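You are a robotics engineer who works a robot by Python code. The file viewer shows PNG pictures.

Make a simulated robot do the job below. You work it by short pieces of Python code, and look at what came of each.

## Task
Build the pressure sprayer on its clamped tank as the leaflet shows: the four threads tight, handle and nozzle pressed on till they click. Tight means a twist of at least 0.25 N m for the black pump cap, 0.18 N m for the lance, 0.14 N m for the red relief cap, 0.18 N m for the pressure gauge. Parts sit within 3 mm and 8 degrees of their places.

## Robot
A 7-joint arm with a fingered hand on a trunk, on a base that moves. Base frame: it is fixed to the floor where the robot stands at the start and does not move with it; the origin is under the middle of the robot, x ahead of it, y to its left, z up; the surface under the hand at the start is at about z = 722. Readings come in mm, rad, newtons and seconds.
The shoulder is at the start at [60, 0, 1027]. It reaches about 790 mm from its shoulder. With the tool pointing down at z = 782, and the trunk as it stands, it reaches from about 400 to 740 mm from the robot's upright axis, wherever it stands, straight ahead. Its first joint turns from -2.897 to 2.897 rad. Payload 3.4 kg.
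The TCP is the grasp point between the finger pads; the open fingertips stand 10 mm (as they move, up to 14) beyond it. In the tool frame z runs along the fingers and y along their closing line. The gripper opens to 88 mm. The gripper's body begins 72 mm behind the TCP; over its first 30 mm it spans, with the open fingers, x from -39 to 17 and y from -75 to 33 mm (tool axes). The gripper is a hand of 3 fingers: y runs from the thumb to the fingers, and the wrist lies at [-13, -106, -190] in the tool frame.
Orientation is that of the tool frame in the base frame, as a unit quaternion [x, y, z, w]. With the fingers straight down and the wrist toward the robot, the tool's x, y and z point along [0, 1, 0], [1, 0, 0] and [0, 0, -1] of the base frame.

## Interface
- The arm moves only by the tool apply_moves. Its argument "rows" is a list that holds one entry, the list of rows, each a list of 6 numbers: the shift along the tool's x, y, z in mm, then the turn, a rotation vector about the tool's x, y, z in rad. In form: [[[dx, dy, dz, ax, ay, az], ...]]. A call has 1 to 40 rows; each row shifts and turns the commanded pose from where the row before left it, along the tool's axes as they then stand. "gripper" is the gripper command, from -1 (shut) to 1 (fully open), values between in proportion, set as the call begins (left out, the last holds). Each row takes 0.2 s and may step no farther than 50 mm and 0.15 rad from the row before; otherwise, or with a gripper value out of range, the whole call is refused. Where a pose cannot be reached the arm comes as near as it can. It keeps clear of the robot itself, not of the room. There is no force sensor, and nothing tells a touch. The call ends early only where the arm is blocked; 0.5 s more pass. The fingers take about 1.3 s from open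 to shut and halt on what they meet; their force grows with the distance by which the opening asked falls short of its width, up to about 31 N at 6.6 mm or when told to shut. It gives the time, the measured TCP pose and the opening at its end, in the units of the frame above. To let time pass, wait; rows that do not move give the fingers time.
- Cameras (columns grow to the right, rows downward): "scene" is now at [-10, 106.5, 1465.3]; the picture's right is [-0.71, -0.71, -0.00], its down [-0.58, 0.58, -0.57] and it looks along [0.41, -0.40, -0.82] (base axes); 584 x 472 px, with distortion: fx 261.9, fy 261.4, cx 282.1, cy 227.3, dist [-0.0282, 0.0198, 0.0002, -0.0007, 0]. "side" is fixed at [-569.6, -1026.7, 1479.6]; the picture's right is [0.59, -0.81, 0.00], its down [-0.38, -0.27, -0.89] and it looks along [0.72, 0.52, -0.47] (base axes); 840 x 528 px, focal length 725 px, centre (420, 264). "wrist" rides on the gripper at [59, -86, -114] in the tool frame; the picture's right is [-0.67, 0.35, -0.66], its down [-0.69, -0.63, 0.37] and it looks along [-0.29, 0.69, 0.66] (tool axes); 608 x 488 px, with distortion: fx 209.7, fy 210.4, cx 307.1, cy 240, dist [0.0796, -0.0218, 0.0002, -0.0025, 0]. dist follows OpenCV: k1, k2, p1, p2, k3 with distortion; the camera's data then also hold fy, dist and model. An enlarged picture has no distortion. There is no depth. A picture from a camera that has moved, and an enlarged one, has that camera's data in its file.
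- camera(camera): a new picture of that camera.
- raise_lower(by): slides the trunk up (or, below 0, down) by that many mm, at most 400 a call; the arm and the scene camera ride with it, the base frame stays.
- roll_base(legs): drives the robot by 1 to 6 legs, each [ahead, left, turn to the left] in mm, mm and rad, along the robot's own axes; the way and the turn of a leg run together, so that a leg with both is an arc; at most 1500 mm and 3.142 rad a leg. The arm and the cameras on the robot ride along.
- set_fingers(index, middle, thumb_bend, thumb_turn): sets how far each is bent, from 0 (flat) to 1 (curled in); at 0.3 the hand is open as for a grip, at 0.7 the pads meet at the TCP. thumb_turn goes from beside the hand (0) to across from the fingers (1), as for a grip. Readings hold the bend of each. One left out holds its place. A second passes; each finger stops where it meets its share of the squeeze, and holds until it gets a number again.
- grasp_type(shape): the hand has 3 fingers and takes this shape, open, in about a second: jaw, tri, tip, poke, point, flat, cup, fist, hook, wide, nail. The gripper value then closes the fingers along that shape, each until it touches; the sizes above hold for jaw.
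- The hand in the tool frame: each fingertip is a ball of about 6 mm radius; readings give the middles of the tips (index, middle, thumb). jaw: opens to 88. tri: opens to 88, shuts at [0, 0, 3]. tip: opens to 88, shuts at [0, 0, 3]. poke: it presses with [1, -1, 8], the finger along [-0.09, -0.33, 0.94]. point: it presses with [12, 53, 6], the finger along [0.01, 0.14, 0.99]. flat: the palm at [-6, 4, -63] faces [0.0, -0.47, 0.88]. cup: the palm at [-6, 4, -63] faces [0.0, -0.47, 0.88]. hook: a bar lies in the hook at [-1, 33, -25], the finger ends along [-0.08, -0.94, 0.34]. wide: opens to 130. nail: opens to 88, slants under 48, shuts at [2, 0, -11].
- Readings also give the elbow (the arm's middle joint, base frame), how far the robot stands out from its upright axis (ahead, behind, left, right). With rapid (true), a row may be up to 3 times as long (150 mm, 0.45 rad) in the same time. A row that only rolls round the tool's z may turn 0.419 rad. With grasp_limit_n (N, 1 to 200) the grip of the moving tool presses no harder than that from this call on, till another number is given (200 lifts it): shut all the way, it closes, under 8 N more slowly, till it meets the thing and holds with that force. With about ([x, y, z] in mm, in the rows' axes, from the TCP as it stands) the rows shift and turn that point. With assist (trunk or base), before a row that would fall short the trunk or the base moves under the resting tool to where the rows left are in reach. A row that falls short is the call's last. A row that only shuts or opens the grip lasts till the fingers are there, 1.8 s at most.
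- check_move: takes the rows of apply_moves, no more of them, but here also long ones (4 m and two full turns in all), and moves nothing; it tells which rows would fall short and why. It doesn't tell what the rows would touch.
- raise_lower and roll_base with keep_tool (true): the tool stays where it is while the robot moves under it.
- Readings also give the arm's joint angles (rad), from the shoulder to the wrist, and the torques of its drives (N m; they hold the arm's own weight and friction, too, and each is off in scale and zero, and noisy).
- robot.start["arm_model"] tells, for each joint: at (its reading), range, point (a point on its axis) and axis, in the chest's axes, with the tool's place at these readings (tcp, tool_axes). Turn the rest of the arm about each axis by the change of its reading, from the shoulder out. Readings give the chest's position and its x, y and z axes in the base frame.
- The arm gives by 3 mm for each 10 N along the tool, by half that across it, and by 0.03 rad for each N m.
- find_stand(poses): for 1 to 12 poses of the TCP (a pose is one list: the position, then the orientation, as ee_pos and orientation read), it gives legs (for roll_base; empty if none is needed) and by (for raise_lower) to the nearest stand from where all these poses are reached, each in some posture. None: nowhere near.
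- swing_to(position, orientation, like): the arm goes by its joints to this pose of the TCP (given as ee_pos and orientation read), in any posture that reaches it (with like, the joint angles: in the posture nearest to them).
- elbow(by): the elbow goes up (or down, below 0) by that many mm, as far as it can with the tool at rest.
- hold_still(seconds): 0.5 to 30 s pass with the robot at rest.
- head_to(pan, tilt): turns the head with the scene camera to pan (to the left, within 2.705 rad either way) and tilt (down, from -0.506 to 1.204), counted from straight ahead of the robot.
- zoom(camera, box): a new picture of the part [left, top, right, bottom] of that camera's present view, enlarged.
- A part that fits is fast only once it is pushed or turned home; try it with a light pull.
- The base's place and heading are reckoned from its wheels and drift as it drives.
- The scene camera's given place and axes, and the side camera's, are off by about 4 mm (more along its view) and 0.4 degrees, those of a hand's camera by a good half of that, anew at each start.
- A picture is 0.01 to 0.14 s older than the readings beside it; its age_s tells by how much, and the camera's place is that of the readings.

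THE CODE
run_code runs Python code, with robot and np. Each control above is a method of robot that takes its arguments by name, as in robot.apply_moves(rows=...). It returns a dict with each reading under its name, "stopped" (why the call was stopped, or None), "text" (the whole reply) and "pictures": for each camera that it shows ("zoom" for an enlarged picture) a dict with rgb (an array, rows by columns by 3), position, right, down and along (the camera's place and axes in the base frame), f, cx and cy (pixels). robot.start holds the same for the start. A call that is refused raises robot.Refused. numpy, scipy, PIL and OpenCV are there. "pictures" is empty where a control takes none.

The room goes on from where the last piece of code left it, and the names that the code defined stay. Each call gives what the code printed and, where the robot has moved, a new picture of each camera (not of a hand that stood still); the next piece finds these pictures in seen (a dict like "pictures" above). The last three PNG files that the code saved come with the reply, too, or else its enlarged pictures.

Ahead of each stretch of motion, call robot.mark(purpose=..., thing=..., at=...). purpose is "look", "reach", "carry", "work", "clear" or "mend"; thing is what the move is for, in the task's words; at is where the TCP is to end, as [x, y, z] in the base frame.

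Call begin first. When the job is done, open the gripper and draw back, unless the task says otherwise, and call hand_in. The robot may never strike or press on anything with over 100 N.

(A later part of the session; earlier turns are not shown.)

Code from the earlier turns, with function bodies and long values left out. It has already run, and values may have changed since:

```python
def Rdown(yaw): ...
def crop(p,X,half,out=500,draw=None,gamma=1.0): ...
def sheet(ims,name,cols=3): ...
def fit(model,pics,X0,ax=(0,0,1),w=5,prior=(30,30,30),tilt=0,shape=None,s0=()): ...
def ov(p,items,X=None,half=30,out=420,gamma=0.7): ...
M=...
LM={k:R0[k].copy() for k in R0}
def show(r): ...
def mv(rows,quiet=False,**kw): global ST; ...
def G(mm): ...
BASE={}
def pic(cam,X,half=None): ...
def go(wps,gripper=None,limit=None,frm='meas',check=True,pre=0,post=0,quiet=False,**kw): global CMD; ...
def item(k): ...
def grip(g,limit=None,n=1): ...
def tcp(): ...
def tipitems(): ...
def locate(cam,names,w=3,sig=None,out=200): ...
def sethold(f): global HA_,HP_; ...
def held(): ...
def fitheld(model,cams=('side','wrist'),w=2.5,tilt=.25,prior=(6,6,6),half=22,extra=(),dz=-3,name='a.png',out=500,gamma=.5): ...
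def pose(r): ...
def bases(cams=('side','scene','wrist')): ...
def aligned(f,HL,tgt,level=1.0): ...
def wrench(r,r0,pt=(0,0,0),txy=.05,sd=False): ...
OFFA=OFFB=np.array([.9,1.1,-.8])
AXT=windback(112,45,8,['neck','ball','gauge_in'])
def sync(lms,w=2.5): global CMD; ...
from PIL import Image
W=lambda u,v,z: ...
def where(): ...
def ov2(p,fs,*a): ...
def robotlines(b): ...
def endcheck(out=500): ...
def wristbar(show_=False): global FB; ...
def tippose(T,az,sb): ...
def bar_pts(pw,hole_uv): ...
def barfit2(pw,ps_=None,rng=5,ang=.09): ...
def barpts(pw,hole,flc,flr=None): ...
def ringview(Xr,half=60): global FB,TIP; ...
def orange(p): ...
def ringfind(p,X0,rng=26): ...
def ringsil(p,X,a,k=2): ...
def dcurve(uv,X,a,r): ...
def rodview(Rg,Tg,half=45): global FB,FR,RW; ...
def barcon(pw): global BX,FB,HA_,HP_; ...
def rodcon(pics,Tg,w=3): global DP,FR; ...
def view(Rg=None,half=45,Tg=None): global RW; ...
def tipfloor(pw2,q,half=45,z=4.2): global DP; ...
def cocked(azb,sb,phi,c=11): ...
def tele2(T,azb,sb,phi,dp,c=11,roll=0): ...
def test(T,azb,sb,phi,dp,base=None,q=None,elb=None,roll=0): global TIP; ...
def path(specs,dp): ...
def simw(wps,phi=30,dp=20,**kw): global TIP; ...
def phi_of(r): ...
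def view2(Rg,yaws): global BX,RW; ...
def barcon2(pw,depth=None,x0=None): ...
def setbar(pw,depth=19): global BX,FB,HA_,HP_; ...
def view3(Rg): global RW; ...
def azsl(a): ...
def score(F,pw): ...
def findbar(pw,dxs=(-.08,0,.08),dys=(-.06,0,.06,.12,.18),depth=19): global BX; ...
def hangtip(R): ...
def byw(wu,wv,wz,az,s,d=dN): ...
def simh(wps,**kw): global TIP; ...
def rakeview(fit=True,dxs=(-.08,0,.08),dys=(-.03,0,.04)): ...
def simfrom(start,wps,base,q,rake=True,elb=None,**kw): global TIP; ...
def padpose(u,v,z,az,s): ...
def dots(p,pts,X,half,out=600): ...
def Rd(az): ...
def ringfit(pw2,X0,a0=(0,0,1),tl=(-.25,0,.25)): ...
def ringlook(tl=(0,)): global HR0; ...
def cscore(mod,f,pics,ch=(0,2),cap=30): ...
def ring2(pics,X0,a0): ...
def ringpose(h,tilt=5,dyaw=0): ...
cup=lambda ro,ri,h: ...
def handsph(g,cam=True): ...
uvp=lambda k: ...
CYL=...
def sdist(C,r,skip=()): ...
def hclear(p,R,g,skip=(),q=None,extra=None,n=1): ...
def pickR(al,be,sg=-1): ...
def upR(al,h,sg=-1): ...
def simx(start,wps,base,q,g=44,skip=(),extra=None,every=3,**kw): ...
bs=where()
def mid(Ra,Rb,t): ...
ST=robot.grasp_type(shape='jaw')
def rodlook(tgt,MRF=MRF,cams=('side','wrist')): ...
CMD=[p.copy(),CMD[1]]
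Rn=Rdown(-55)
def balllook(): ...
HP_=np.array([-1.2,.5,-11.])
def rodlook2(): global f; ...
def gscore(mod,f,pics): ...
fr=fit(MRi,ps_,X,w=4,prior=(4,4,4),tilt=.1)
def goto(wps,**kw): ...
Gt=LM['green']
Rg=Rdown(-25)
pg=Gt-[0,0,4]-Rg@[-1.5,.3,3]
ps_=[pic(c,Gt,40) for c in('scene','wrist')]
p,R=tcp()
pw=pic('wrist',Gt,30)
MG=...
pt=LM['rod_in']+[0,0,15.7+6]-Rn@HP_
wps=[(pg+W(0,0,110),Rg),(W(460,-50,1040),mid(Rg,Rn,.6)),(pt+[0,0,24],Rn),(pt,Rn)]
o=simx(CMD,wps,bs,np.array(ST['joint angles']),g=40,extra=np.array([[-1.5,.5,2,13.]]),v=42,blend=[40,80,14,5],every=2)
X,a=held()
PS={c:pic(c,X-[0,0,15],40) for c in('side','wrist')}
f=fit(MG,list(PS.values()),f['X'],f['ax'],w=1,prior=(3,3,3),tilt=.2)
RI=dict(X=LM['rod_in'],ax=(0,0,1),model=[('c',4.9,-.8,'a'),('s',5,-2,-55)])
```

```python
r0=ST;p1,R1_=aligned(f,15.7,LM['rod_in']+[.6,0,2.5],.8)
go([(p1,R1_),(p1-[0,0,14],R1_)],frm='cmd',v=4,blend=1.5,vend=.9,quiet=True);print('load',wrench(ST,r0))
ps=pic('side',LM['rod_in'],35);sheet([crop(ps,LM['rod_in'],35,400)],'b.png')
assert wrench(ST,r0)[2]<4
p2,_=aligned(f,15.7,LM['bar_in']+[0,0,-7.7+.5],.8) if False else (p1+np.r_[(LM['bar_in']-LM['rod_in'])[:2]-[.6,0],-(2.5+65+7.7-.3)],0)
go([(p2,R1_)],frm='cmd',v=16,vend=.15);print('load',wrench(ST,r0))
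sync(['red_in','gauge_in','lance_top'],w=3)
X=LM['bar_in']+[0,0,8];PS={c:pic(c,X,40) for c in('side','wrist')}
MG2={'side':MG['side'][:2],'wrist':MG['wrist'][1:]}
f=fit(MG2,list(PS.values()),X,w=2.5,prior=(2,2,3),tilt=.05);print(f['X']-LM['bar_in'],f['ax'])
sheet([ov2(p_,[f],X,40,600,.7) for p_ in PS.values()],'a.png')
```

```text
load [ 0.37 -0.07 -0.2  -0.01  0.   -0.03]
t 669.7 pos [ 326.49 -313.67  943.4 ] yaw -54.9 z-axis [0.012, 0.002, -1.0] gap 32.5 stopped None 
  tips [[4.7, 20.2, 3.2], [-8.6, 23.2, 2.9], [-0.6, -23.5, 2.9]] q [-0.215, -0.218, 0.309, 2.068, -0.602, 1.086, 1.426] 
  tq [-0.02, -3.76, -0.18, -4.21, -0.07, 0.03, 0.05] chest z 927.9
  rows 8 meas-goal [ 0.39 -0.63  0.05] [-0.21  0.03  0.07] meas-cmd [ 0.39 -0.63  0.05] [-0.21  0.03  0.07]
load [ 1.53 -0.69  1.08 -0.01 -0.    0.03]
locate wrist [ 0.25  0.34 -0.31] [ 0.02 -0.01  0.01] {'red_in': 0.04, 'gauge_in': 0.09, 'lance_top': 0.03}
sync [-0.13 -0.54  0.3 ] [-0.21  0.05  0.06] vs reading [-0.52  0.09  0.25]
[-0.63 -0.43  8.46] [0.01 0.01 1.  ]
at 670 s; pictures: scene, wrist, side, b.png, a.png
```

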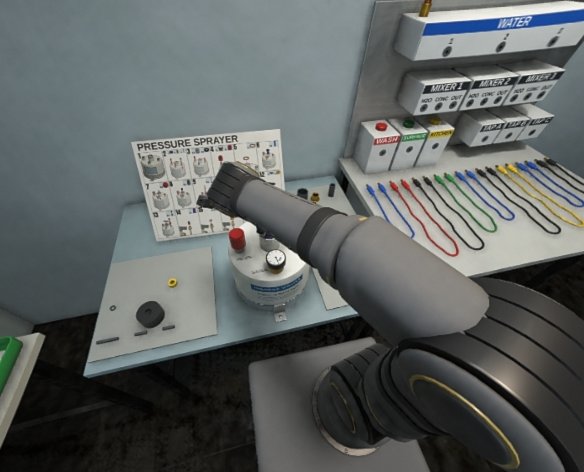

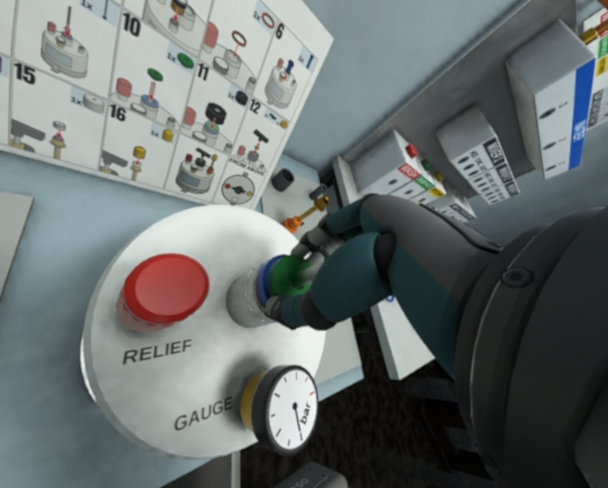

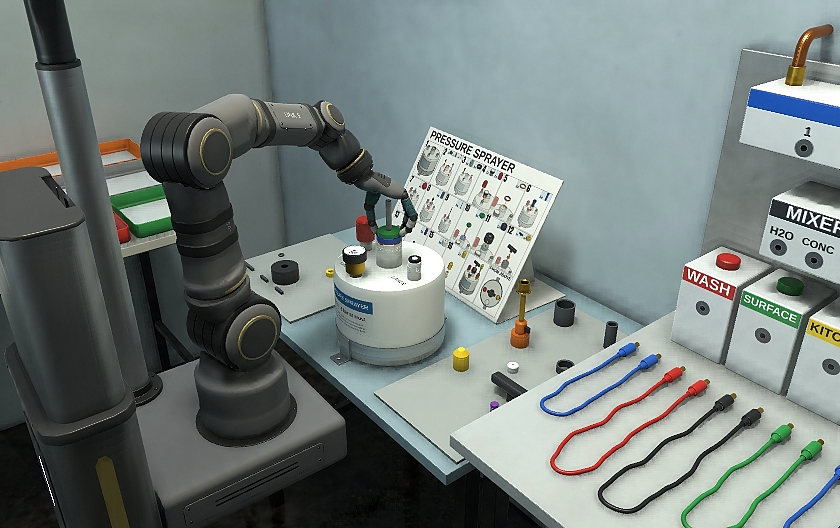

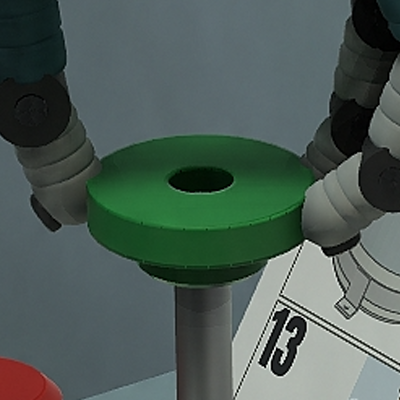

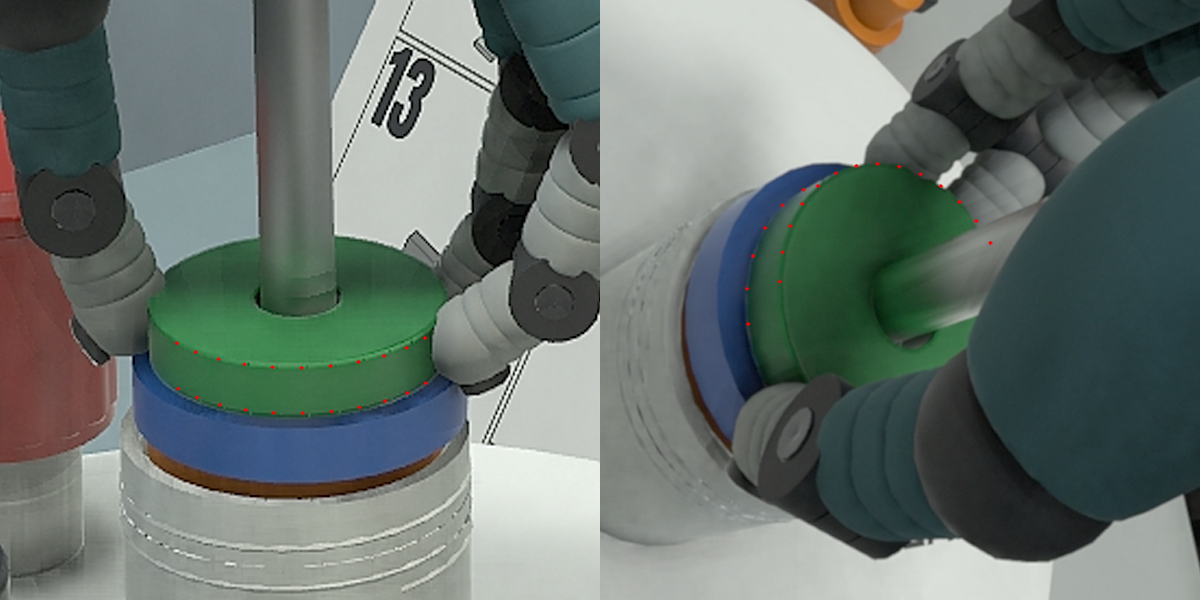

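```python
print(M['cap_top']);print(M['yring_top']);print(M['lance_top']);print(M['lancenut']);print(M['nozzle']);print(M['disc']);print(M['filterfull']);print(M['green']);print(M['rod'])
bases()
Image.fromarray(BASE['side']['rgb']).save('s.png');Image.fromarray(BASE['scene']['rgb']).save('c.png');Image.fromarray(BASE['wrist']['rgb']).save('w.png')
show(ST)
```

```text
[('c', 28, 0, 'a'), ('c', 7.5, 0, 'a'), ('c', 28, -30, 'n')]
[('c', 11.5, 0, 'a'), ('c', 11.5, -10, 'n'), ('c', 5.7, -0.6, 'f')]
[('c', 10, 0, 'a'), ('c', 7.2, -1.5, 'f'), ('c', 13.7, -18, 'n'), ('s', 5, -30, -70)]
[('c', np.float64(16.993608359094786), np.float64(-130.10894795157174), 'n'), ('c', np.float64(16.993608359094786), np.float64(-104.370126064729), (-110, 110)), ('s', np.float64(17.293608359094787), np.float64(-110.370126064729), np.float64(-127.10894795157174)), ('s', np.float64(11.050462702706742), np.float64(-101.370126064729), np.float64(-87.370126064729))]
[('c', 1, 0, 'a'), ('c', np.float64(14.07826464519433), np.float64(-8.282683947038523), (-100, 100)), ('s', np.float64(14.27826464519433), np.float64(-12.282683947038523), np.float64(-34.99733690832116)), ('c', np.float64(14.07826464519433), np.float64(-37.99733690832116), 'n')]
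[('c', 10, -0.7, 'f'), ('c', 1.3, 0, 'a'), ('s', 10, -1, -11), ('c', 10, -12, 'n')]
[('c', np.float64(6.464411099990602), -0.8, 'f'), ('s', np.float64(6.464411099990602), -2, np.float64(-21.769193613781628)), ('c', np.float64(6.464411099990602), np.float64(-22.769193613781628), 'n')]
[('c', 20.5, 0, 'f'), ('c', 20.5, -8, 'n'), ('c', 5.7, 0, 'a')]
[('c', 5, -1, 'f'), ('s', 5, -2, -60), ('s', 5, -60, -120)]
t 669.7 pos [ 326.49 -313.67  943.4 ] yaw -54.9 z-axis [0.012, 0.002, -1.0] gap 32.5 stopped None 
  tips [[4.7, 20.2, 3.2], [-8.6, 23.2, 2.9], [-0.6, -23.5, 2.9]] q [-0.215, -0.218, 0.309, 2.068, -0.602, 1.086, 1.426] 
  tq [-0.02, -3.76, -0.18, -4.21, -0.07, 0.03, 0.05] chest z 927.9
at 670 s; pictures: s.png, c.png, w.png
```

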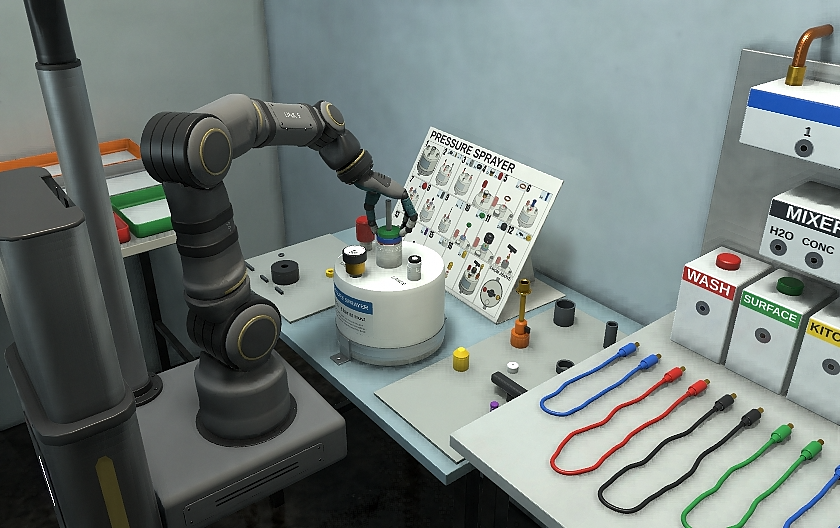

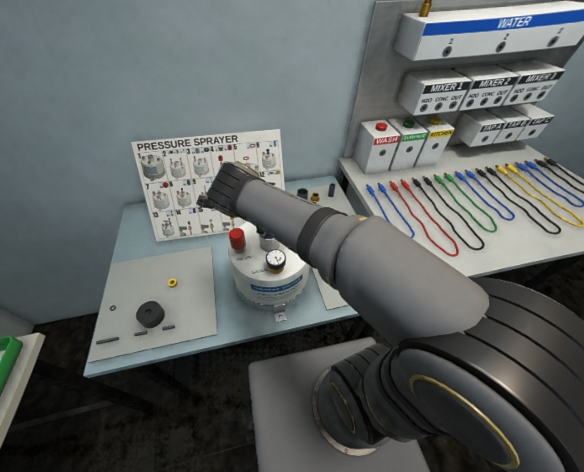

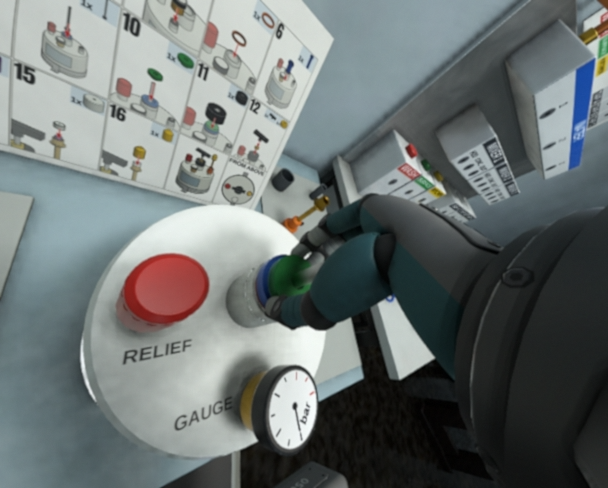

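```python
a=robot.zoom(camera='wrist',box=[170,40,320,160])['pictures']['zoom']['rgb']
b=robot.zoom(camera='wrist',box=[160,120,280,216])['pictures']['zoom']['rgb']
c=robot.zoom(camera='wrist',box=[0,70,180,214])['pictures']['zoom']['rgb']
sheet([a,b,c],'a.png')
ps=pic('side',LM['cap_top'],45);pc=pic('scene',LM['cap_top'],45)
sheet([crop(ps,LM['cap_top'],70,500,gamma=.6),crop(pc,LM['cap_top'],70,500,gamma=.6),crop(pic('side',W(430,-505,760),70),W(430,-505,760),70,500,gamma=.6)],'b.png')
```

```text
at 670 s; pictures: a.png, b.png
```

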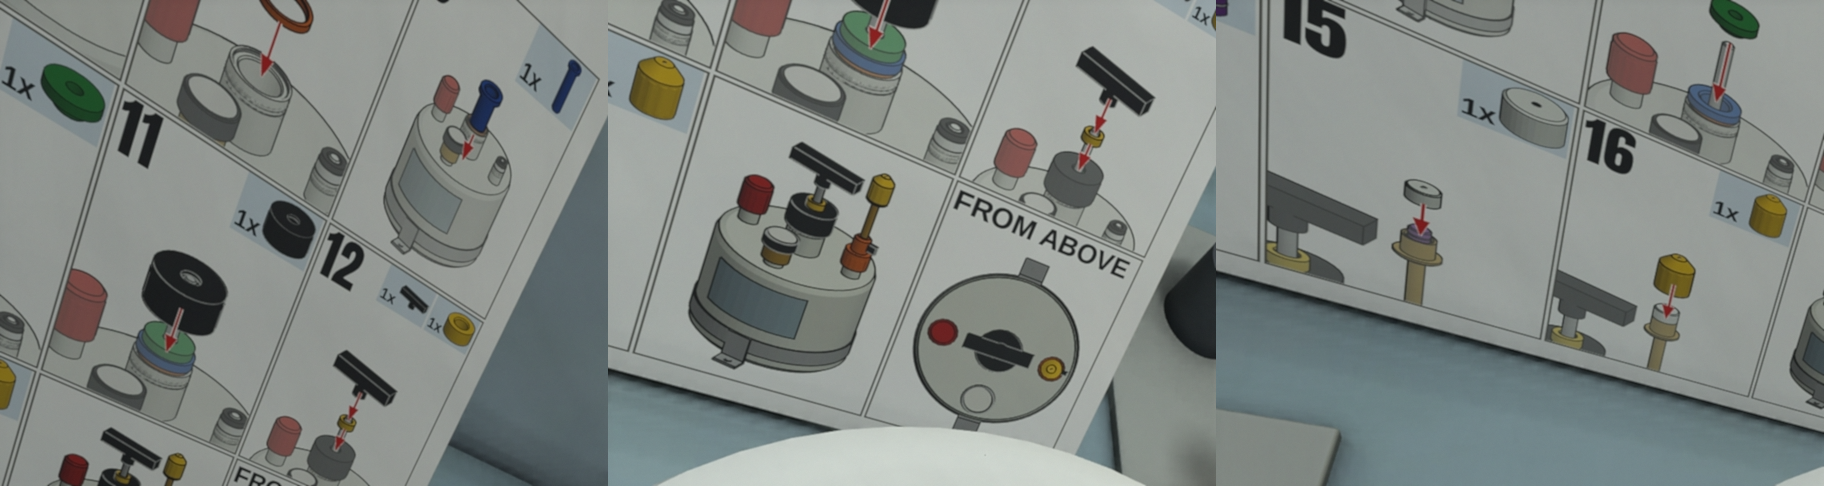

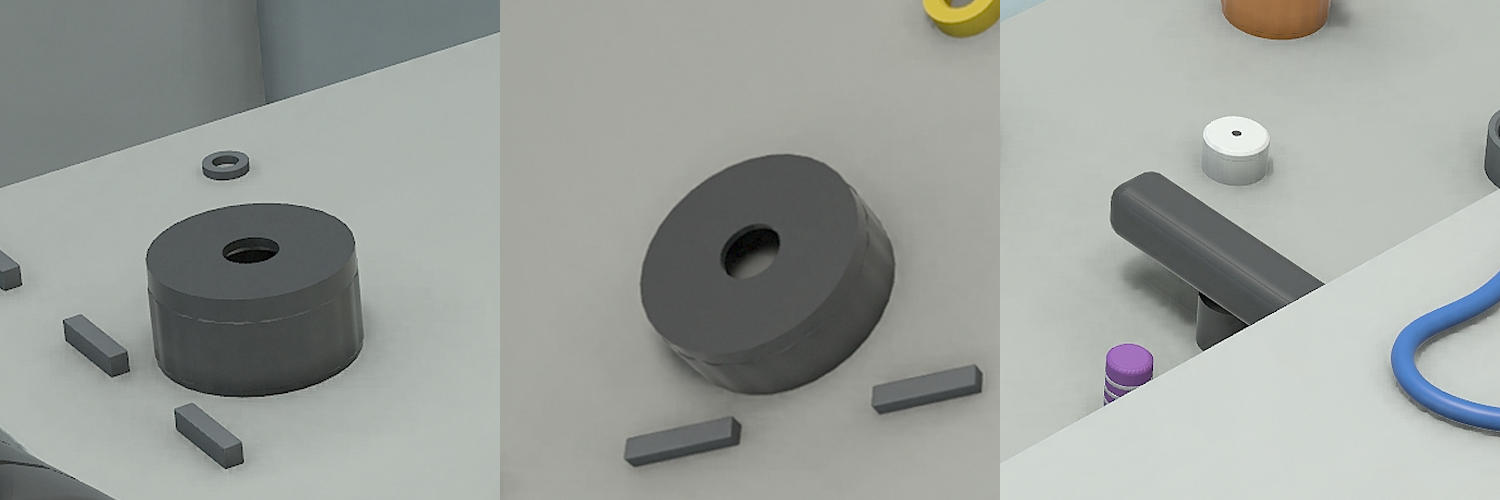

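```python
print(bs,where(),OFFA,OFFB,AXT)
qn=np.array(ST['joint angles']);p0=CMD[0].copy();print(CMD[0],tcp()[0])
CYL['neck']=(393,-220,24,945)
for yw in (10,30,50):
    Rc_=Rdown(yw);pc_=LM['cap_top']-[0,0,8]-Rc_@[-1.5,0,0]
    wps=[(p0+[0,0,85],CMD[1]),(W(365,-60,1010),mid(CMD[1],Rc_,.5)),(pc_+[0,0,90],Rc_),(pc_+[0,0,35],Rc_)]
    o=simx(CMD,wps,bs,qn,g=60,skip=('neck',),blend=[14,80,40,0],v=48,w=.14)
    Rt_=Rdown(110)
    o2=simx((pc_,Rc_),[(pc_+[0,0,100],Rc_),(W(365,-40,1030),mid(Rc_,Rt_,.55)),(LM['rod_in']+[0,0,40],Rt_),(LM['rod_in']+[0,0,32],Rt_)],bs,o[-1][2],g=56,skip=('cap',),blend=[50,80,20,0],v=45,w=.14)
```

```text
[  -4.16 -303.71   -2.17  927.6 ] [  -4.14 -303.8    -2.17  927.9 ] [ 0.95  1.62 -2.82] [ 0.95  1.62 -2.82] (np.float64(-2.739511942375925), np.float64(-1.0517784643101316), 0)
[ 325.97 -313.58  943.65] [ 326.49 -313.67  943.4 ]
rows 14 min clear (19, 'tip', 'cap') max err 0.0 q end [-0.71  0.48  0.44  1.83 -1.14  0.59  1.48] limit margin [2.15 1.22 2.01 0.53 1.72 0.71 1.53] min|q6| 0.59
   [(22, 'palm', 'rod'), (25, 'tip', 'rod'), (72, 'tip', 'red'), (139, 'tip', 'cap'), (34, 'tip', 'cap'), (19, 'tip', 'cap')]
rows 17 min clear (28, 'tip', 'matL') max err 0.0 q end [ 0.22  0.27  0.36  1.25  0.49  1.93 -1.98] limit margin [2.12 1.42 1.84 0.71 1.64 0.07 1.03] min|q6| 0.56
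   [(28, 'tip', 'matL'), (139, 'tip', 'matL'), (127, 'tip', 'red'), (87, 'tip', 'red'), (55, 'tip', 'rod'), (36, 'tip', 'rod'), (34, 'tip', 'rod')]
rows 16 min clear (19, 'tip', 'cap') max err 0.0 q end [-0.72  0.43  0.31  1.88 -0.83  0.3   0.88] limit margin [2.14 1.22 2.09 0.53 2.03 0.72 1.61] min|q6| 0.30
   [(22, 'palm', 'rod'), (21, 'tip', 'rod'), (64, 'tip', 'red'), (115, 'tip', 'red'), (101, 'tip', 'cap'), (19, 'tip', 'cap'), (19, 'tip', 'cap')]
rows 15 min clear (28, 'tip', 'matL') max err 0.0 q end [ 0.39  0.29  0.58  1.25  0.44  1.91 -1.93] limit margin [2.06 1.49 1.77 0.68 1.96 0.09 1.07] min|q6| 0.24
   [(28, 'tip', 'matL'), (136, 'tip', 'matL'), (112, 'tip', 'red'), (82, 'tip', 'red'), (29, 'tip', 'rod'), (34, 'tip', 'rod')]
rows 18 min clear (19, 'tip', 'cap') max err 0.0 q end [-0.51  0.47  0.45  1.85 -0.06  0.24 -0.25] limit margin [2.31 1.2  2.08 0.53 2.28 0.73 1.61] min|q6| 0.24
   [(22, 'palm', 'rod'), (21, 'tip', 'rod'), (66, 'tip', 'red'), (92, 'tip', 'red'), (122, 'hand', 'red'), (65, 'tip', 'cap'), (19, 'tip', 'cap')]
rows 14 min clear (28, 'tip', 'matL') max err 0.0 q end [ 0.35  0.29  0.52  1.25  0.45  1.92 -1.95] limit margin [2.33 1.54 1.88 0.71 2.3  0.09 1.06] min|q6| 0.19
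   [(28, 'tip', 'matL'), (125, 'hand', 'red'), (105, 'tip', 'red'), (81, 'tip', 'rod'), (35, 'tip', 'rod'), (34, 'tip', 'rod')]
at 670 s; pictures: none, as the robot has not moved
```

```python
Rc_=Rdown(8);pc_=LM['cap_top']-[0,0,8]-Rc_@[-1.5,0,0];p0=CMD[0].copy()
robot.mark(purpose='clear',thing='green guide',at=(p0+[0,0,85]).tolist())
mv([[0.]*6]*2,gripper=G(72),quiet=True)
robot.mark(purpose='reach',thing='black pump cap',at=(pc_+[0,0,28]).tolist())
go([(p0+[0,0,88],CMD[1]),(W(365,-60,1010),mid(CMD[1],Rc_,.5)),(pc_+[0,0,90],Rc_),(pc_+[0,0,28],Rc_)],frm='cmd',blend=[14,80,40,0],v=46,w=.14)
L=sync(['cap_top','yring_top','red_in'])
X=LM['bar_in']+[0,0,8]
L2=[ov(pic('side',X,40),[dict(X=LM['bar_in']+[0,0,8.5],ax=(0,0,1),model=M['green'])],X+[0,0,10],45,500,.6),ov(pic('wrist',LM['cap_top'],45),[item('cap_top')],LM['cap_top'],50,500,.6)]
sheet(L2+L,'a.png',cols=4)
```

```text
t 674.7 pos [362.85   7.34 776.3 ] yaw 7.9 z-axis [0.002, -0.001, -1.0] gap 72.0 stopped None 
  tips [[5.1, 42.3, 3.2], [-9.4, 41.2, 2.7], [0.6, -43.0, 2.9]] q [-0.705, 0.518, 0.466, 1.812, -1.192, 0.63, 1.55] 
  tq [-0.13, -10.1, 1.15, -3.98, -0.32, -0.14, 0.11] chest z 927.9
  rows 14 meas-goal [-0.59  2.07 -0.49] [-0.08 -0.09 -0.13] meas-cmd [-0.59  2.07 -0.49] [-0.08 -0.09 -0.13]
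locate wrist [ 0.16 -0.27  0.21] [ 0.02  0.   -0.06] {'cap_top': 1.01, 'yring_top': 0.2}
sync [-0.26  2.11 -0.45] [-0.04 -0.08 -0.18] vs reading [0.32 0.05 0.04]
at 675 s; pictures: scene, wrist, side, a.png
```

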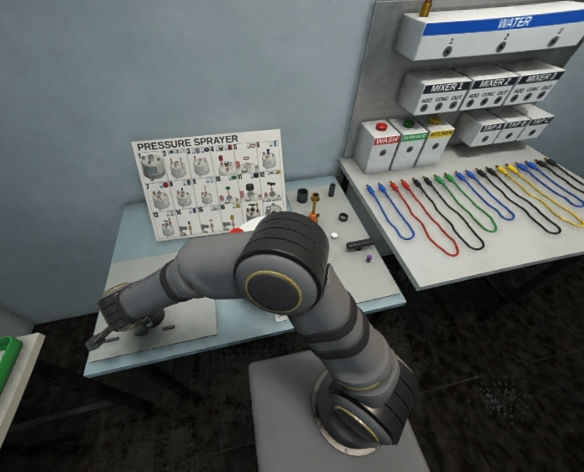

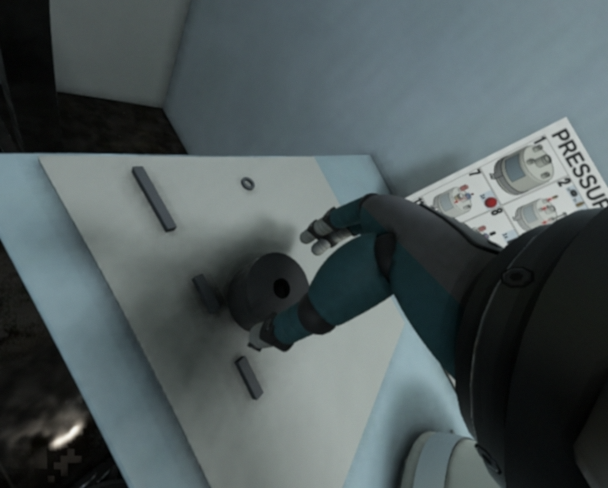

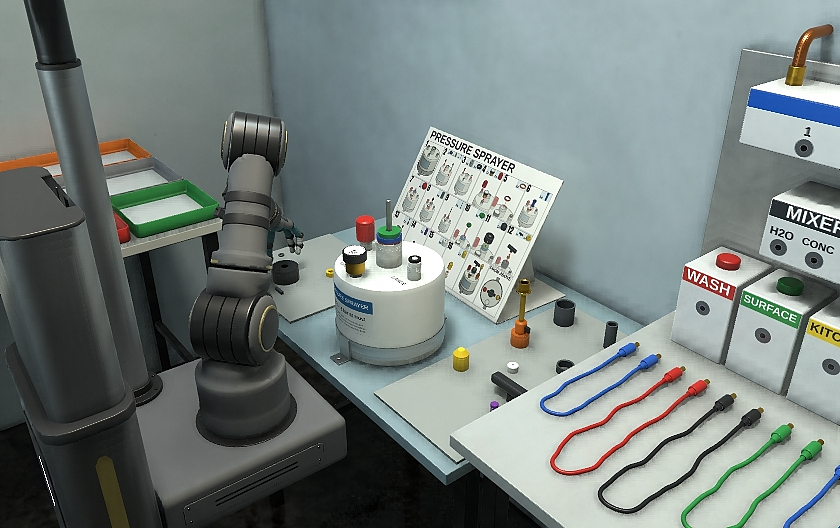

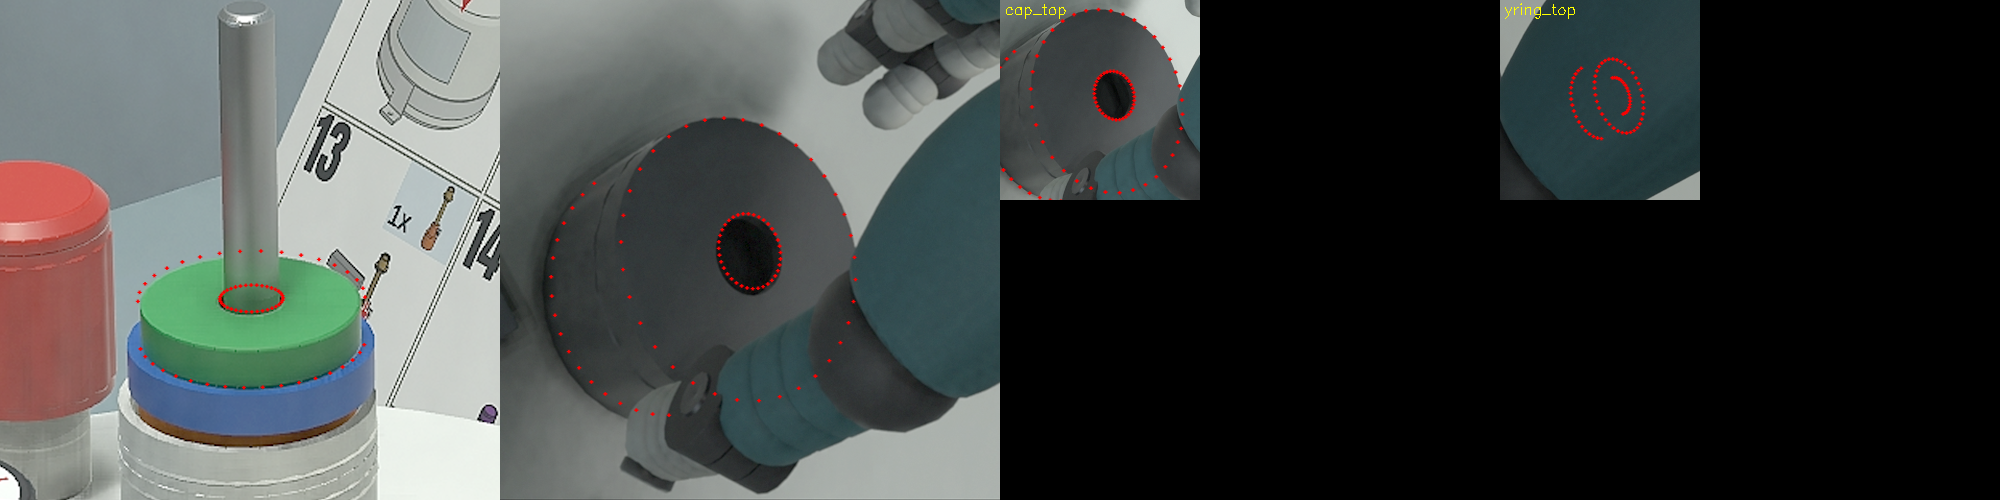

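```python
L=sync(['cap_top'])
X=LM['cap_top']
mc=lambda r1,r2,h,rh:{'side':[('c',r1,0,'a'),('c',rh,0,'a'),('c',r2,-h,'n'),('s',r2,-10,-h+2)],'wrist':[('c',r1,0,(-30,200)),('c',rh,0,'a'),('c',r2,-h,(-75,40))]}
ps=[pic('side',X-[0,0,12],40),pic('wrist',X-[0,0,12],45)]
for p_ in ps:
    f=fit(mc,[p_],X,w=2.5,prior=(2,2,1),s0=(28,28.5,30,7.5));print(f['X']-X,f['s'],f['inl'])
f=fit(mc,ps,X,w=2.5,prior=(2,2,1),s0=(28,28.5,30,7.5));print(f['X']-X,f['s'],f['inl'])
sheet([ov(p_,[f],X-[0,0,12],42,600,.5) for p_ in ps],'a.png')
# the stack on the tank, for the cap's landing
pn=pic('side',LM['neck']+[0,0,8],34);Image.fromarray(ov(pn,[item('neck')],LM['neck']+[0,0,5],36,800,.8)).save('b.png');print(M['neck'])
```

```text
locate wrist [ 0.15 -1.02  0.1 ] [-0.07 -0.02 -0.  ] {'cap_top': 0.06}
sync [0.49 0.72 0.44] [-0.06 -0.14 -0.09] vs reading [0.82 0.76 0.48]
[ 0.1  -0.04  0.02] [28.89 29.01 30.9   7.91] 0.9385964912280702
[ 0.01  0.08 -0.  ] [29.09 29.51 28.51  7.96] 0.9285714285714286
[ 0.03  0.09 -0.02] [29.   29.21 30.81  7.95] 0.9293478260869565
[('c', 23.3, 0, 'a'), ('c', 16.2, -3.8, 'f'), ('s', 23.3, -1, -43), ('c', 23.3, -44, 'n')]
at 675 s; pictures: a.png, b.png
```

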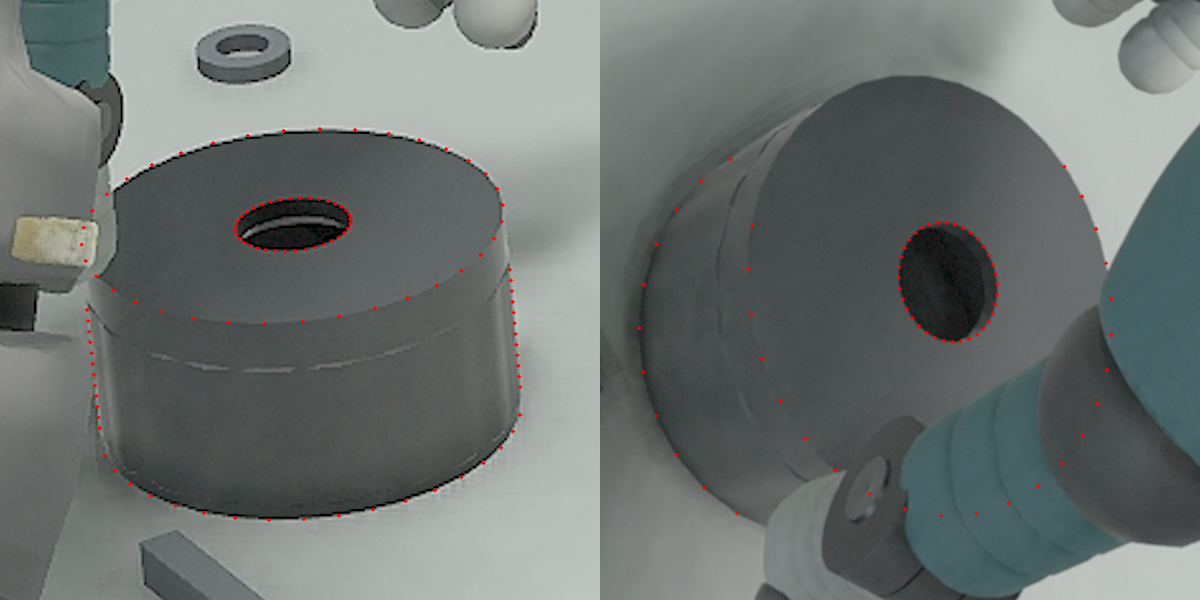

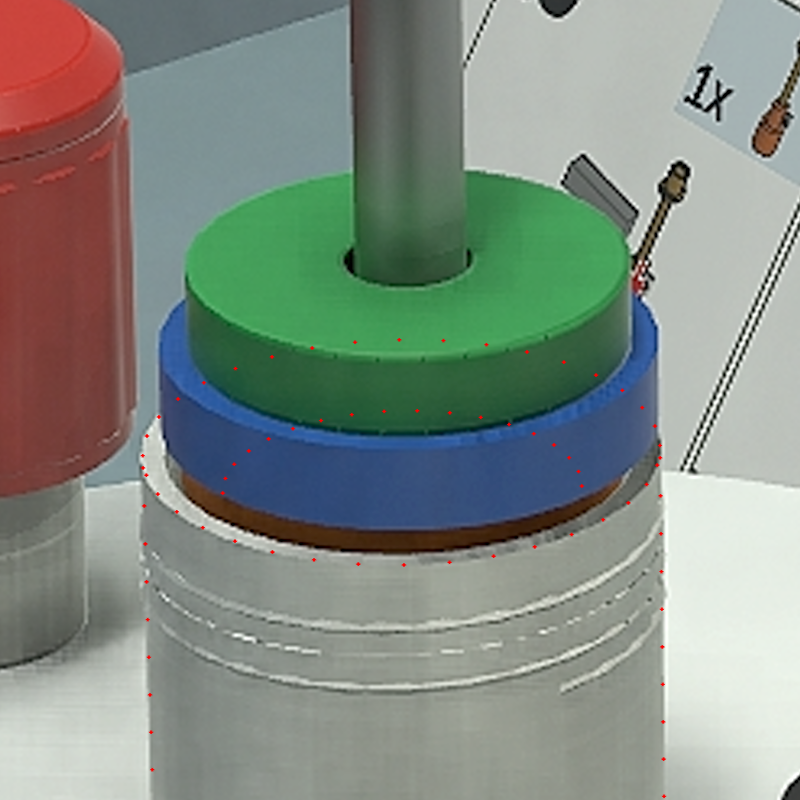

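```python
M['capfull']={'side':[('c',29,0,'a'),('c',7.95,0,'a'),('c',29.2,-30.8,'n'),('s',29.2,-16,-28.8)],'wrist':[('c',29,0,(-30,200)),('c',7.95,0,'a'),('c',29.2,-30.8,(-75,40))],'scene':[('c',29,0,'a'),('c',29.2,-30.8,'n')]}
pc_=LM['cap_top']-[0,0,7]-Rc_@[-1.5,0,0]
robot.mark(purpose='reach',thing='black pump cap',at=pc_.tolist())
goto([(pc_,Rc_)],v=16,gripper=G(70))
mv([[0.]*6]*3,gripper=G(47),grasp_limit_n=200)
bases();HP_=np.array([-1.5,0,-7.]);HA_=np.array([0,0,-1.])
X,a=held();PS={c:pic(c,X-[0,0,12],42) for c in('side','wrist')}
f=fitheld(M['capfull'],half=42,dz=-12,tilt=.05,prior=(3,3,2));print(f['X']-LM['cap_top'])
```

```text
t 675.9 pos [363.13   4.63 749.6 ] yaw 7.9 z-axis [0.002, -0.001, -1.0] gap 70.8 stopped None 
  tips [[4.7, 40.2, 3.6], [-9.4, 41.2, 2.7], [-0.8, -41.4, 2.7]] q [-0.742, 0.567, 0.414, 1.831, -1.288, 0.59, 1.658] 
  tq [-0.27, -11.13, 1.14, -3.82, -0.3, 0.0, 0.1] chest z 927.9
  rows 4 meas-goal [-0.3  -0.64 -0.19] [-0.08 -0.09 -0.13] meas-cmd [-0.3  -0.64 -0.19] [-0.08 -0.09 -0.13]
t 677.6 pos [363.03   4.63 749.6 ] yaw 7.9 z-axis [0.002, -0.001, -1.0] gap 44.8 stopped None 
  tips [[5.4, 32.4, 3.6], [-10.3, 32.7, 3.2], [0.1, -31.0, 3.1]] q [-0.742, 0.565, 0.414, 1.833, -1.288, 0.59, 1.66] 
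  tq [0.12, -11.06, 1.36, -4.09, -0.22, 0.03, 0.06] chest z 927.9
in hand [-2.26  1.68 -7.4 ] [0.001, 0.009, -1.0] inl 0.90
world [365.     2.64 757.01] [0.007, 0.004, 1.0]
[ 1.35 -1.15  0.22]
at 678 s; pictures: scene, wrist, side, a.png
```

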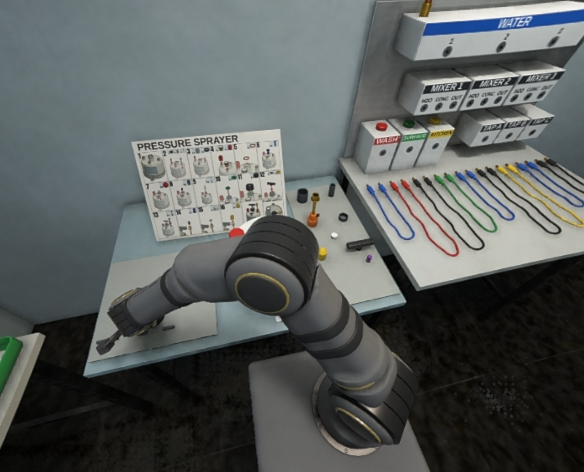

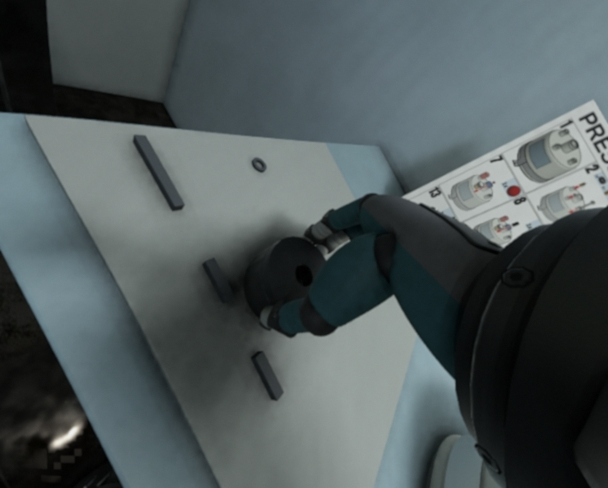

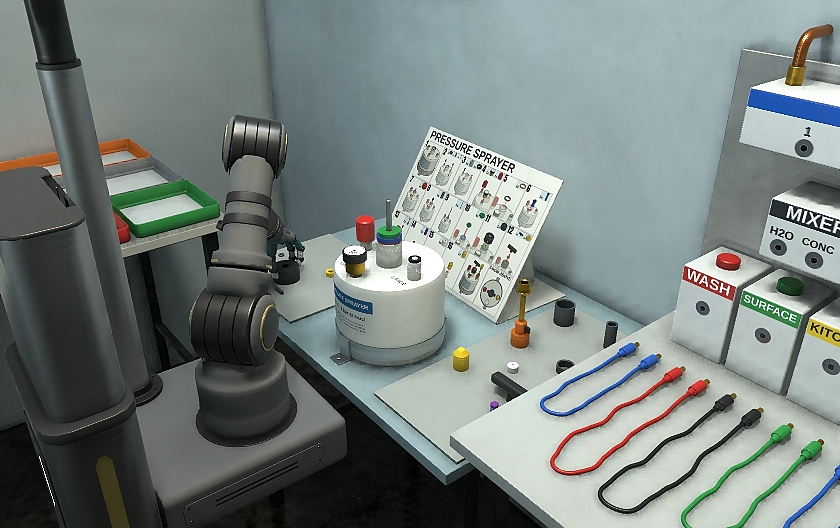

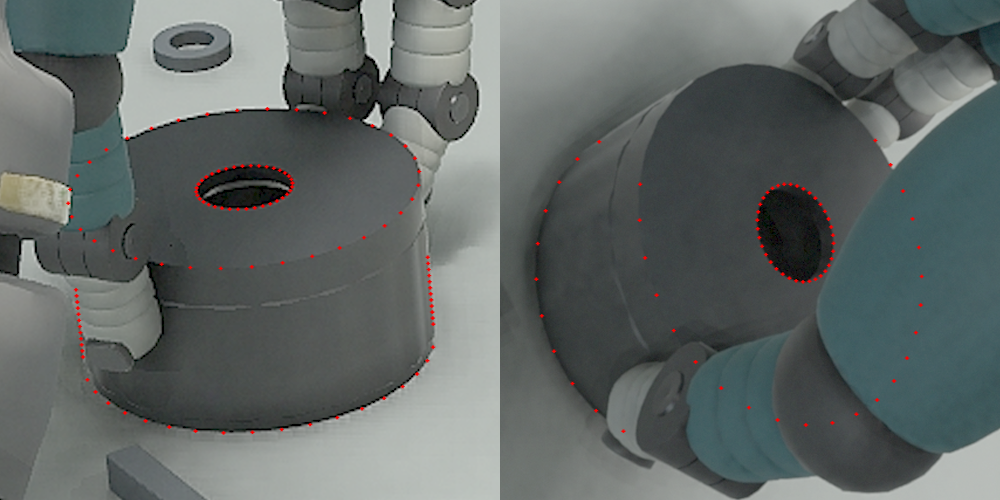

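```python
tgt=LM['neck'].copy();HL=30.8
Rt_=Rdown(100);ph=np.r_[LM['rod_in'][:2],LM['rod_in'][2]+7+HL]-Rt_@HP_
wps=[(CMD[0]+[0,0,110],Rc_),(W(365,-50,1035),mid(Rc_,Rt_,.55)),(ph+[0,0,12],Rt_),(ph,Rt_)]
ex_=np.array([[HP_[0]+20*np.cos(a),HP_[1]+20*np.sin(a),13,11] for a in np.linspace(0,6.28,8)])
o=simx(CMD,wps,bs,np.array(ST['joint angles']),g=56,skip=('cap','matL','table'),extra=ex_,blend=[50,80,12,0],v=44,w=.14)
if min(x[0][0] for x in o)>2:
    robot.mark(purpose='carry',thing='black pump cap',at=ph.tolist())
    go(wps,frm='cmd',blend=[50,80,12,0],v=44,w=.14)
    L=sync(['red_in','gauge_in','lance_top'])
    X,a=held();PS={c:pic(c,X-[0,0,25],50) for c in('side','wrist','scene')}
    f=fitheld(M['capfull'],half=50,dz=-25,tilt=.05,prior=(3,3,2),extra=[dict(X=LM['rod_in'],ax=(0,0,1),model=M['rod'])]);print(f['X']-LM['rod_in'])
    sheet(L,'b.png')
```

```text
rows 16 min clear (11, 'part', 'rod') max err 0.0 q end [ 0.12  0.19  0.17  1.35  0.57  1.85 -1.9 ] limit margin [2.14 1.38 1.87 0.71 1.63 0.15 1.1 ] min|q6| 0.61
   [(55, 'part', 'yring'), (129, 'part', 'yring'), (116, 'part', 'red'), (76, 'part', 'red'), (34, 'part', 'rod'), (11, 'part', 'rod'), (11, 'part', 'rod')]
t 681.4 pos [ 320.67 -317.84 1031.1 ] yaw 100.0 z-axis [0.0, 0.0, -1.0] gap 50.4 stopped None 
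  tips [[5.4, 32.4, 3.6], [-8.9, 32.9, 4.7], [0.1, -31.0, 3.1]] q [0.218, 0.199, 0.276, 1.347, 0.555, 1.845, -1.895] 
  tq [-0.38, -8.26, 0.51, -4.31, 0.35, 0.12, 0.11] chest z 927.9
  rows 16 meas-goal [-1.28 -1.48 -0.45] [0.   0.   0.01] meas-cmd [-1.28 -1.48 -0.45] [-0.    0.    0.01]
locate wrist [0.48 0.   0.56] [-0.05 -0.13  0.13] {'red_in': 1.52, 'gauge_in': 1.7}
sync [-0.73 -0.58 -0.23] [ 0.11 -0.14  0.08] vs reading [0.55 0.89 0.22]
in hand [-3.6  -0.67 -7.72] [-0.018, 0.02, -1.0] inl 0.91
world [ 324.85 -316.99 1039.05] [0.012, 0.02, 1.0]
[ 0.97 -2.68 37.9 ]
at 681 s; pictures: scene, wrist, side, a.png, b.png
```

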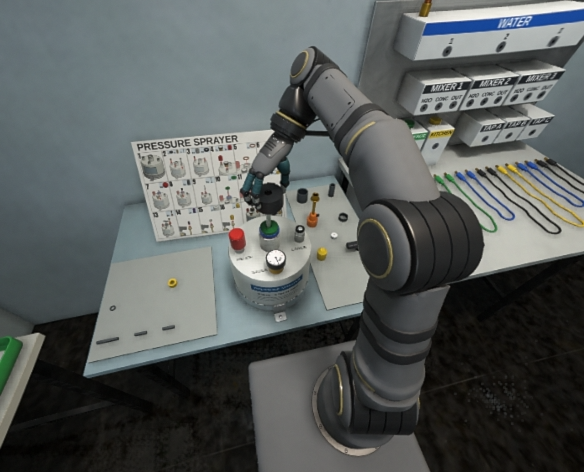

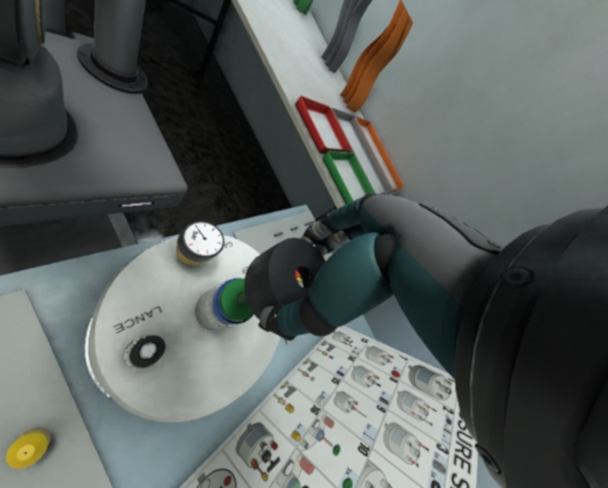

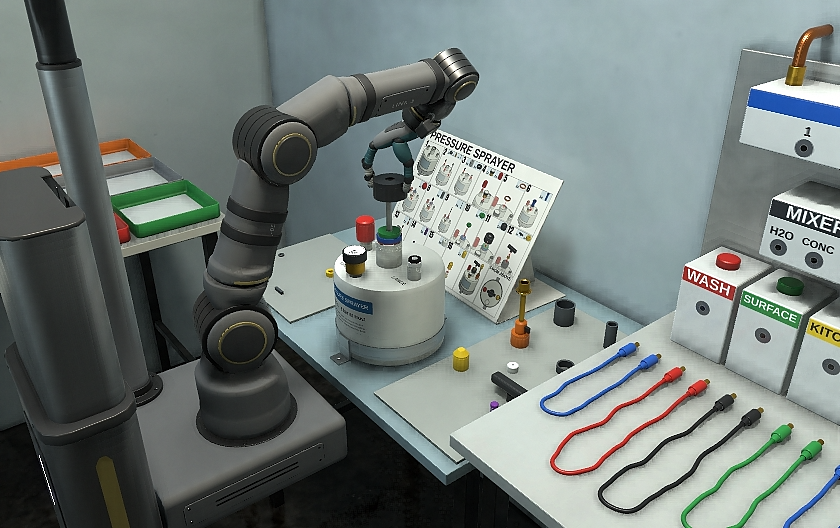

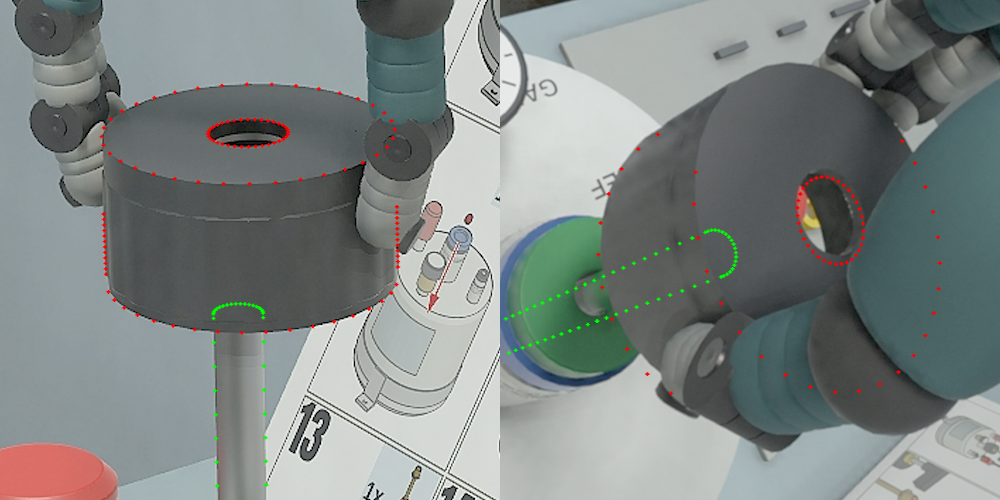

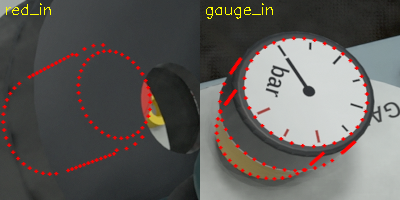

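```python
L=sync(['gauge_in','dip_in','nozzle'],w=3)
L+=locate('scene',['red_in','gauge_in','lance_top','yring_top','nozzle'])
HP_=np.array([-2.26,1.68,-7.4]);HA_=np.array([0,0,-1.])
X,a=held();PS={c:pic(c,X-[0,0,25],50) for c in('side','wrist','scene')}
f=fitheld(M['capfull'],cams=('side','wrist','scene'),half=50,dz=-25,w=3.5,tilt=.05,prior=(3,3,2),extra=[dict(X=LM['rod_in'],ax=(0,0,1),model=M['rod'])]);print(f['X']-LM['rod_in'])
sheet(L,'b.png',cols=8)
```

```text
locate wrist [0.39 0.61 0.83] [ 0.19 -0.13  0.11] {'gauge_in': 0.19, 'dip_in': 0.15, 'nozzle': 0.04}
sync [ 0.93 -0.53 -0.61] [-0.03 -0.23 -0.09] vs reading [ 1.47  0.36 -0.39]
locate scene [-0.01  0.34  0.16] [-0.02 -0.01 -0.03] {'red_in': 0.15, 'gauge_in': 0.13, 'lance_top': 0.04, 'yring_top': 0.04, 'nozzle': 0.08}
in hand [-3.01  0.27 -8.21] [-0.015, 0.019, -1.0] inl 0.80
world [ 325.02 -316.69 1038.93] [0.008, 0.022, 1.0]
[ 1.14 -2.38 37.78]
at 681 s; pictures: a.png, b.png
```

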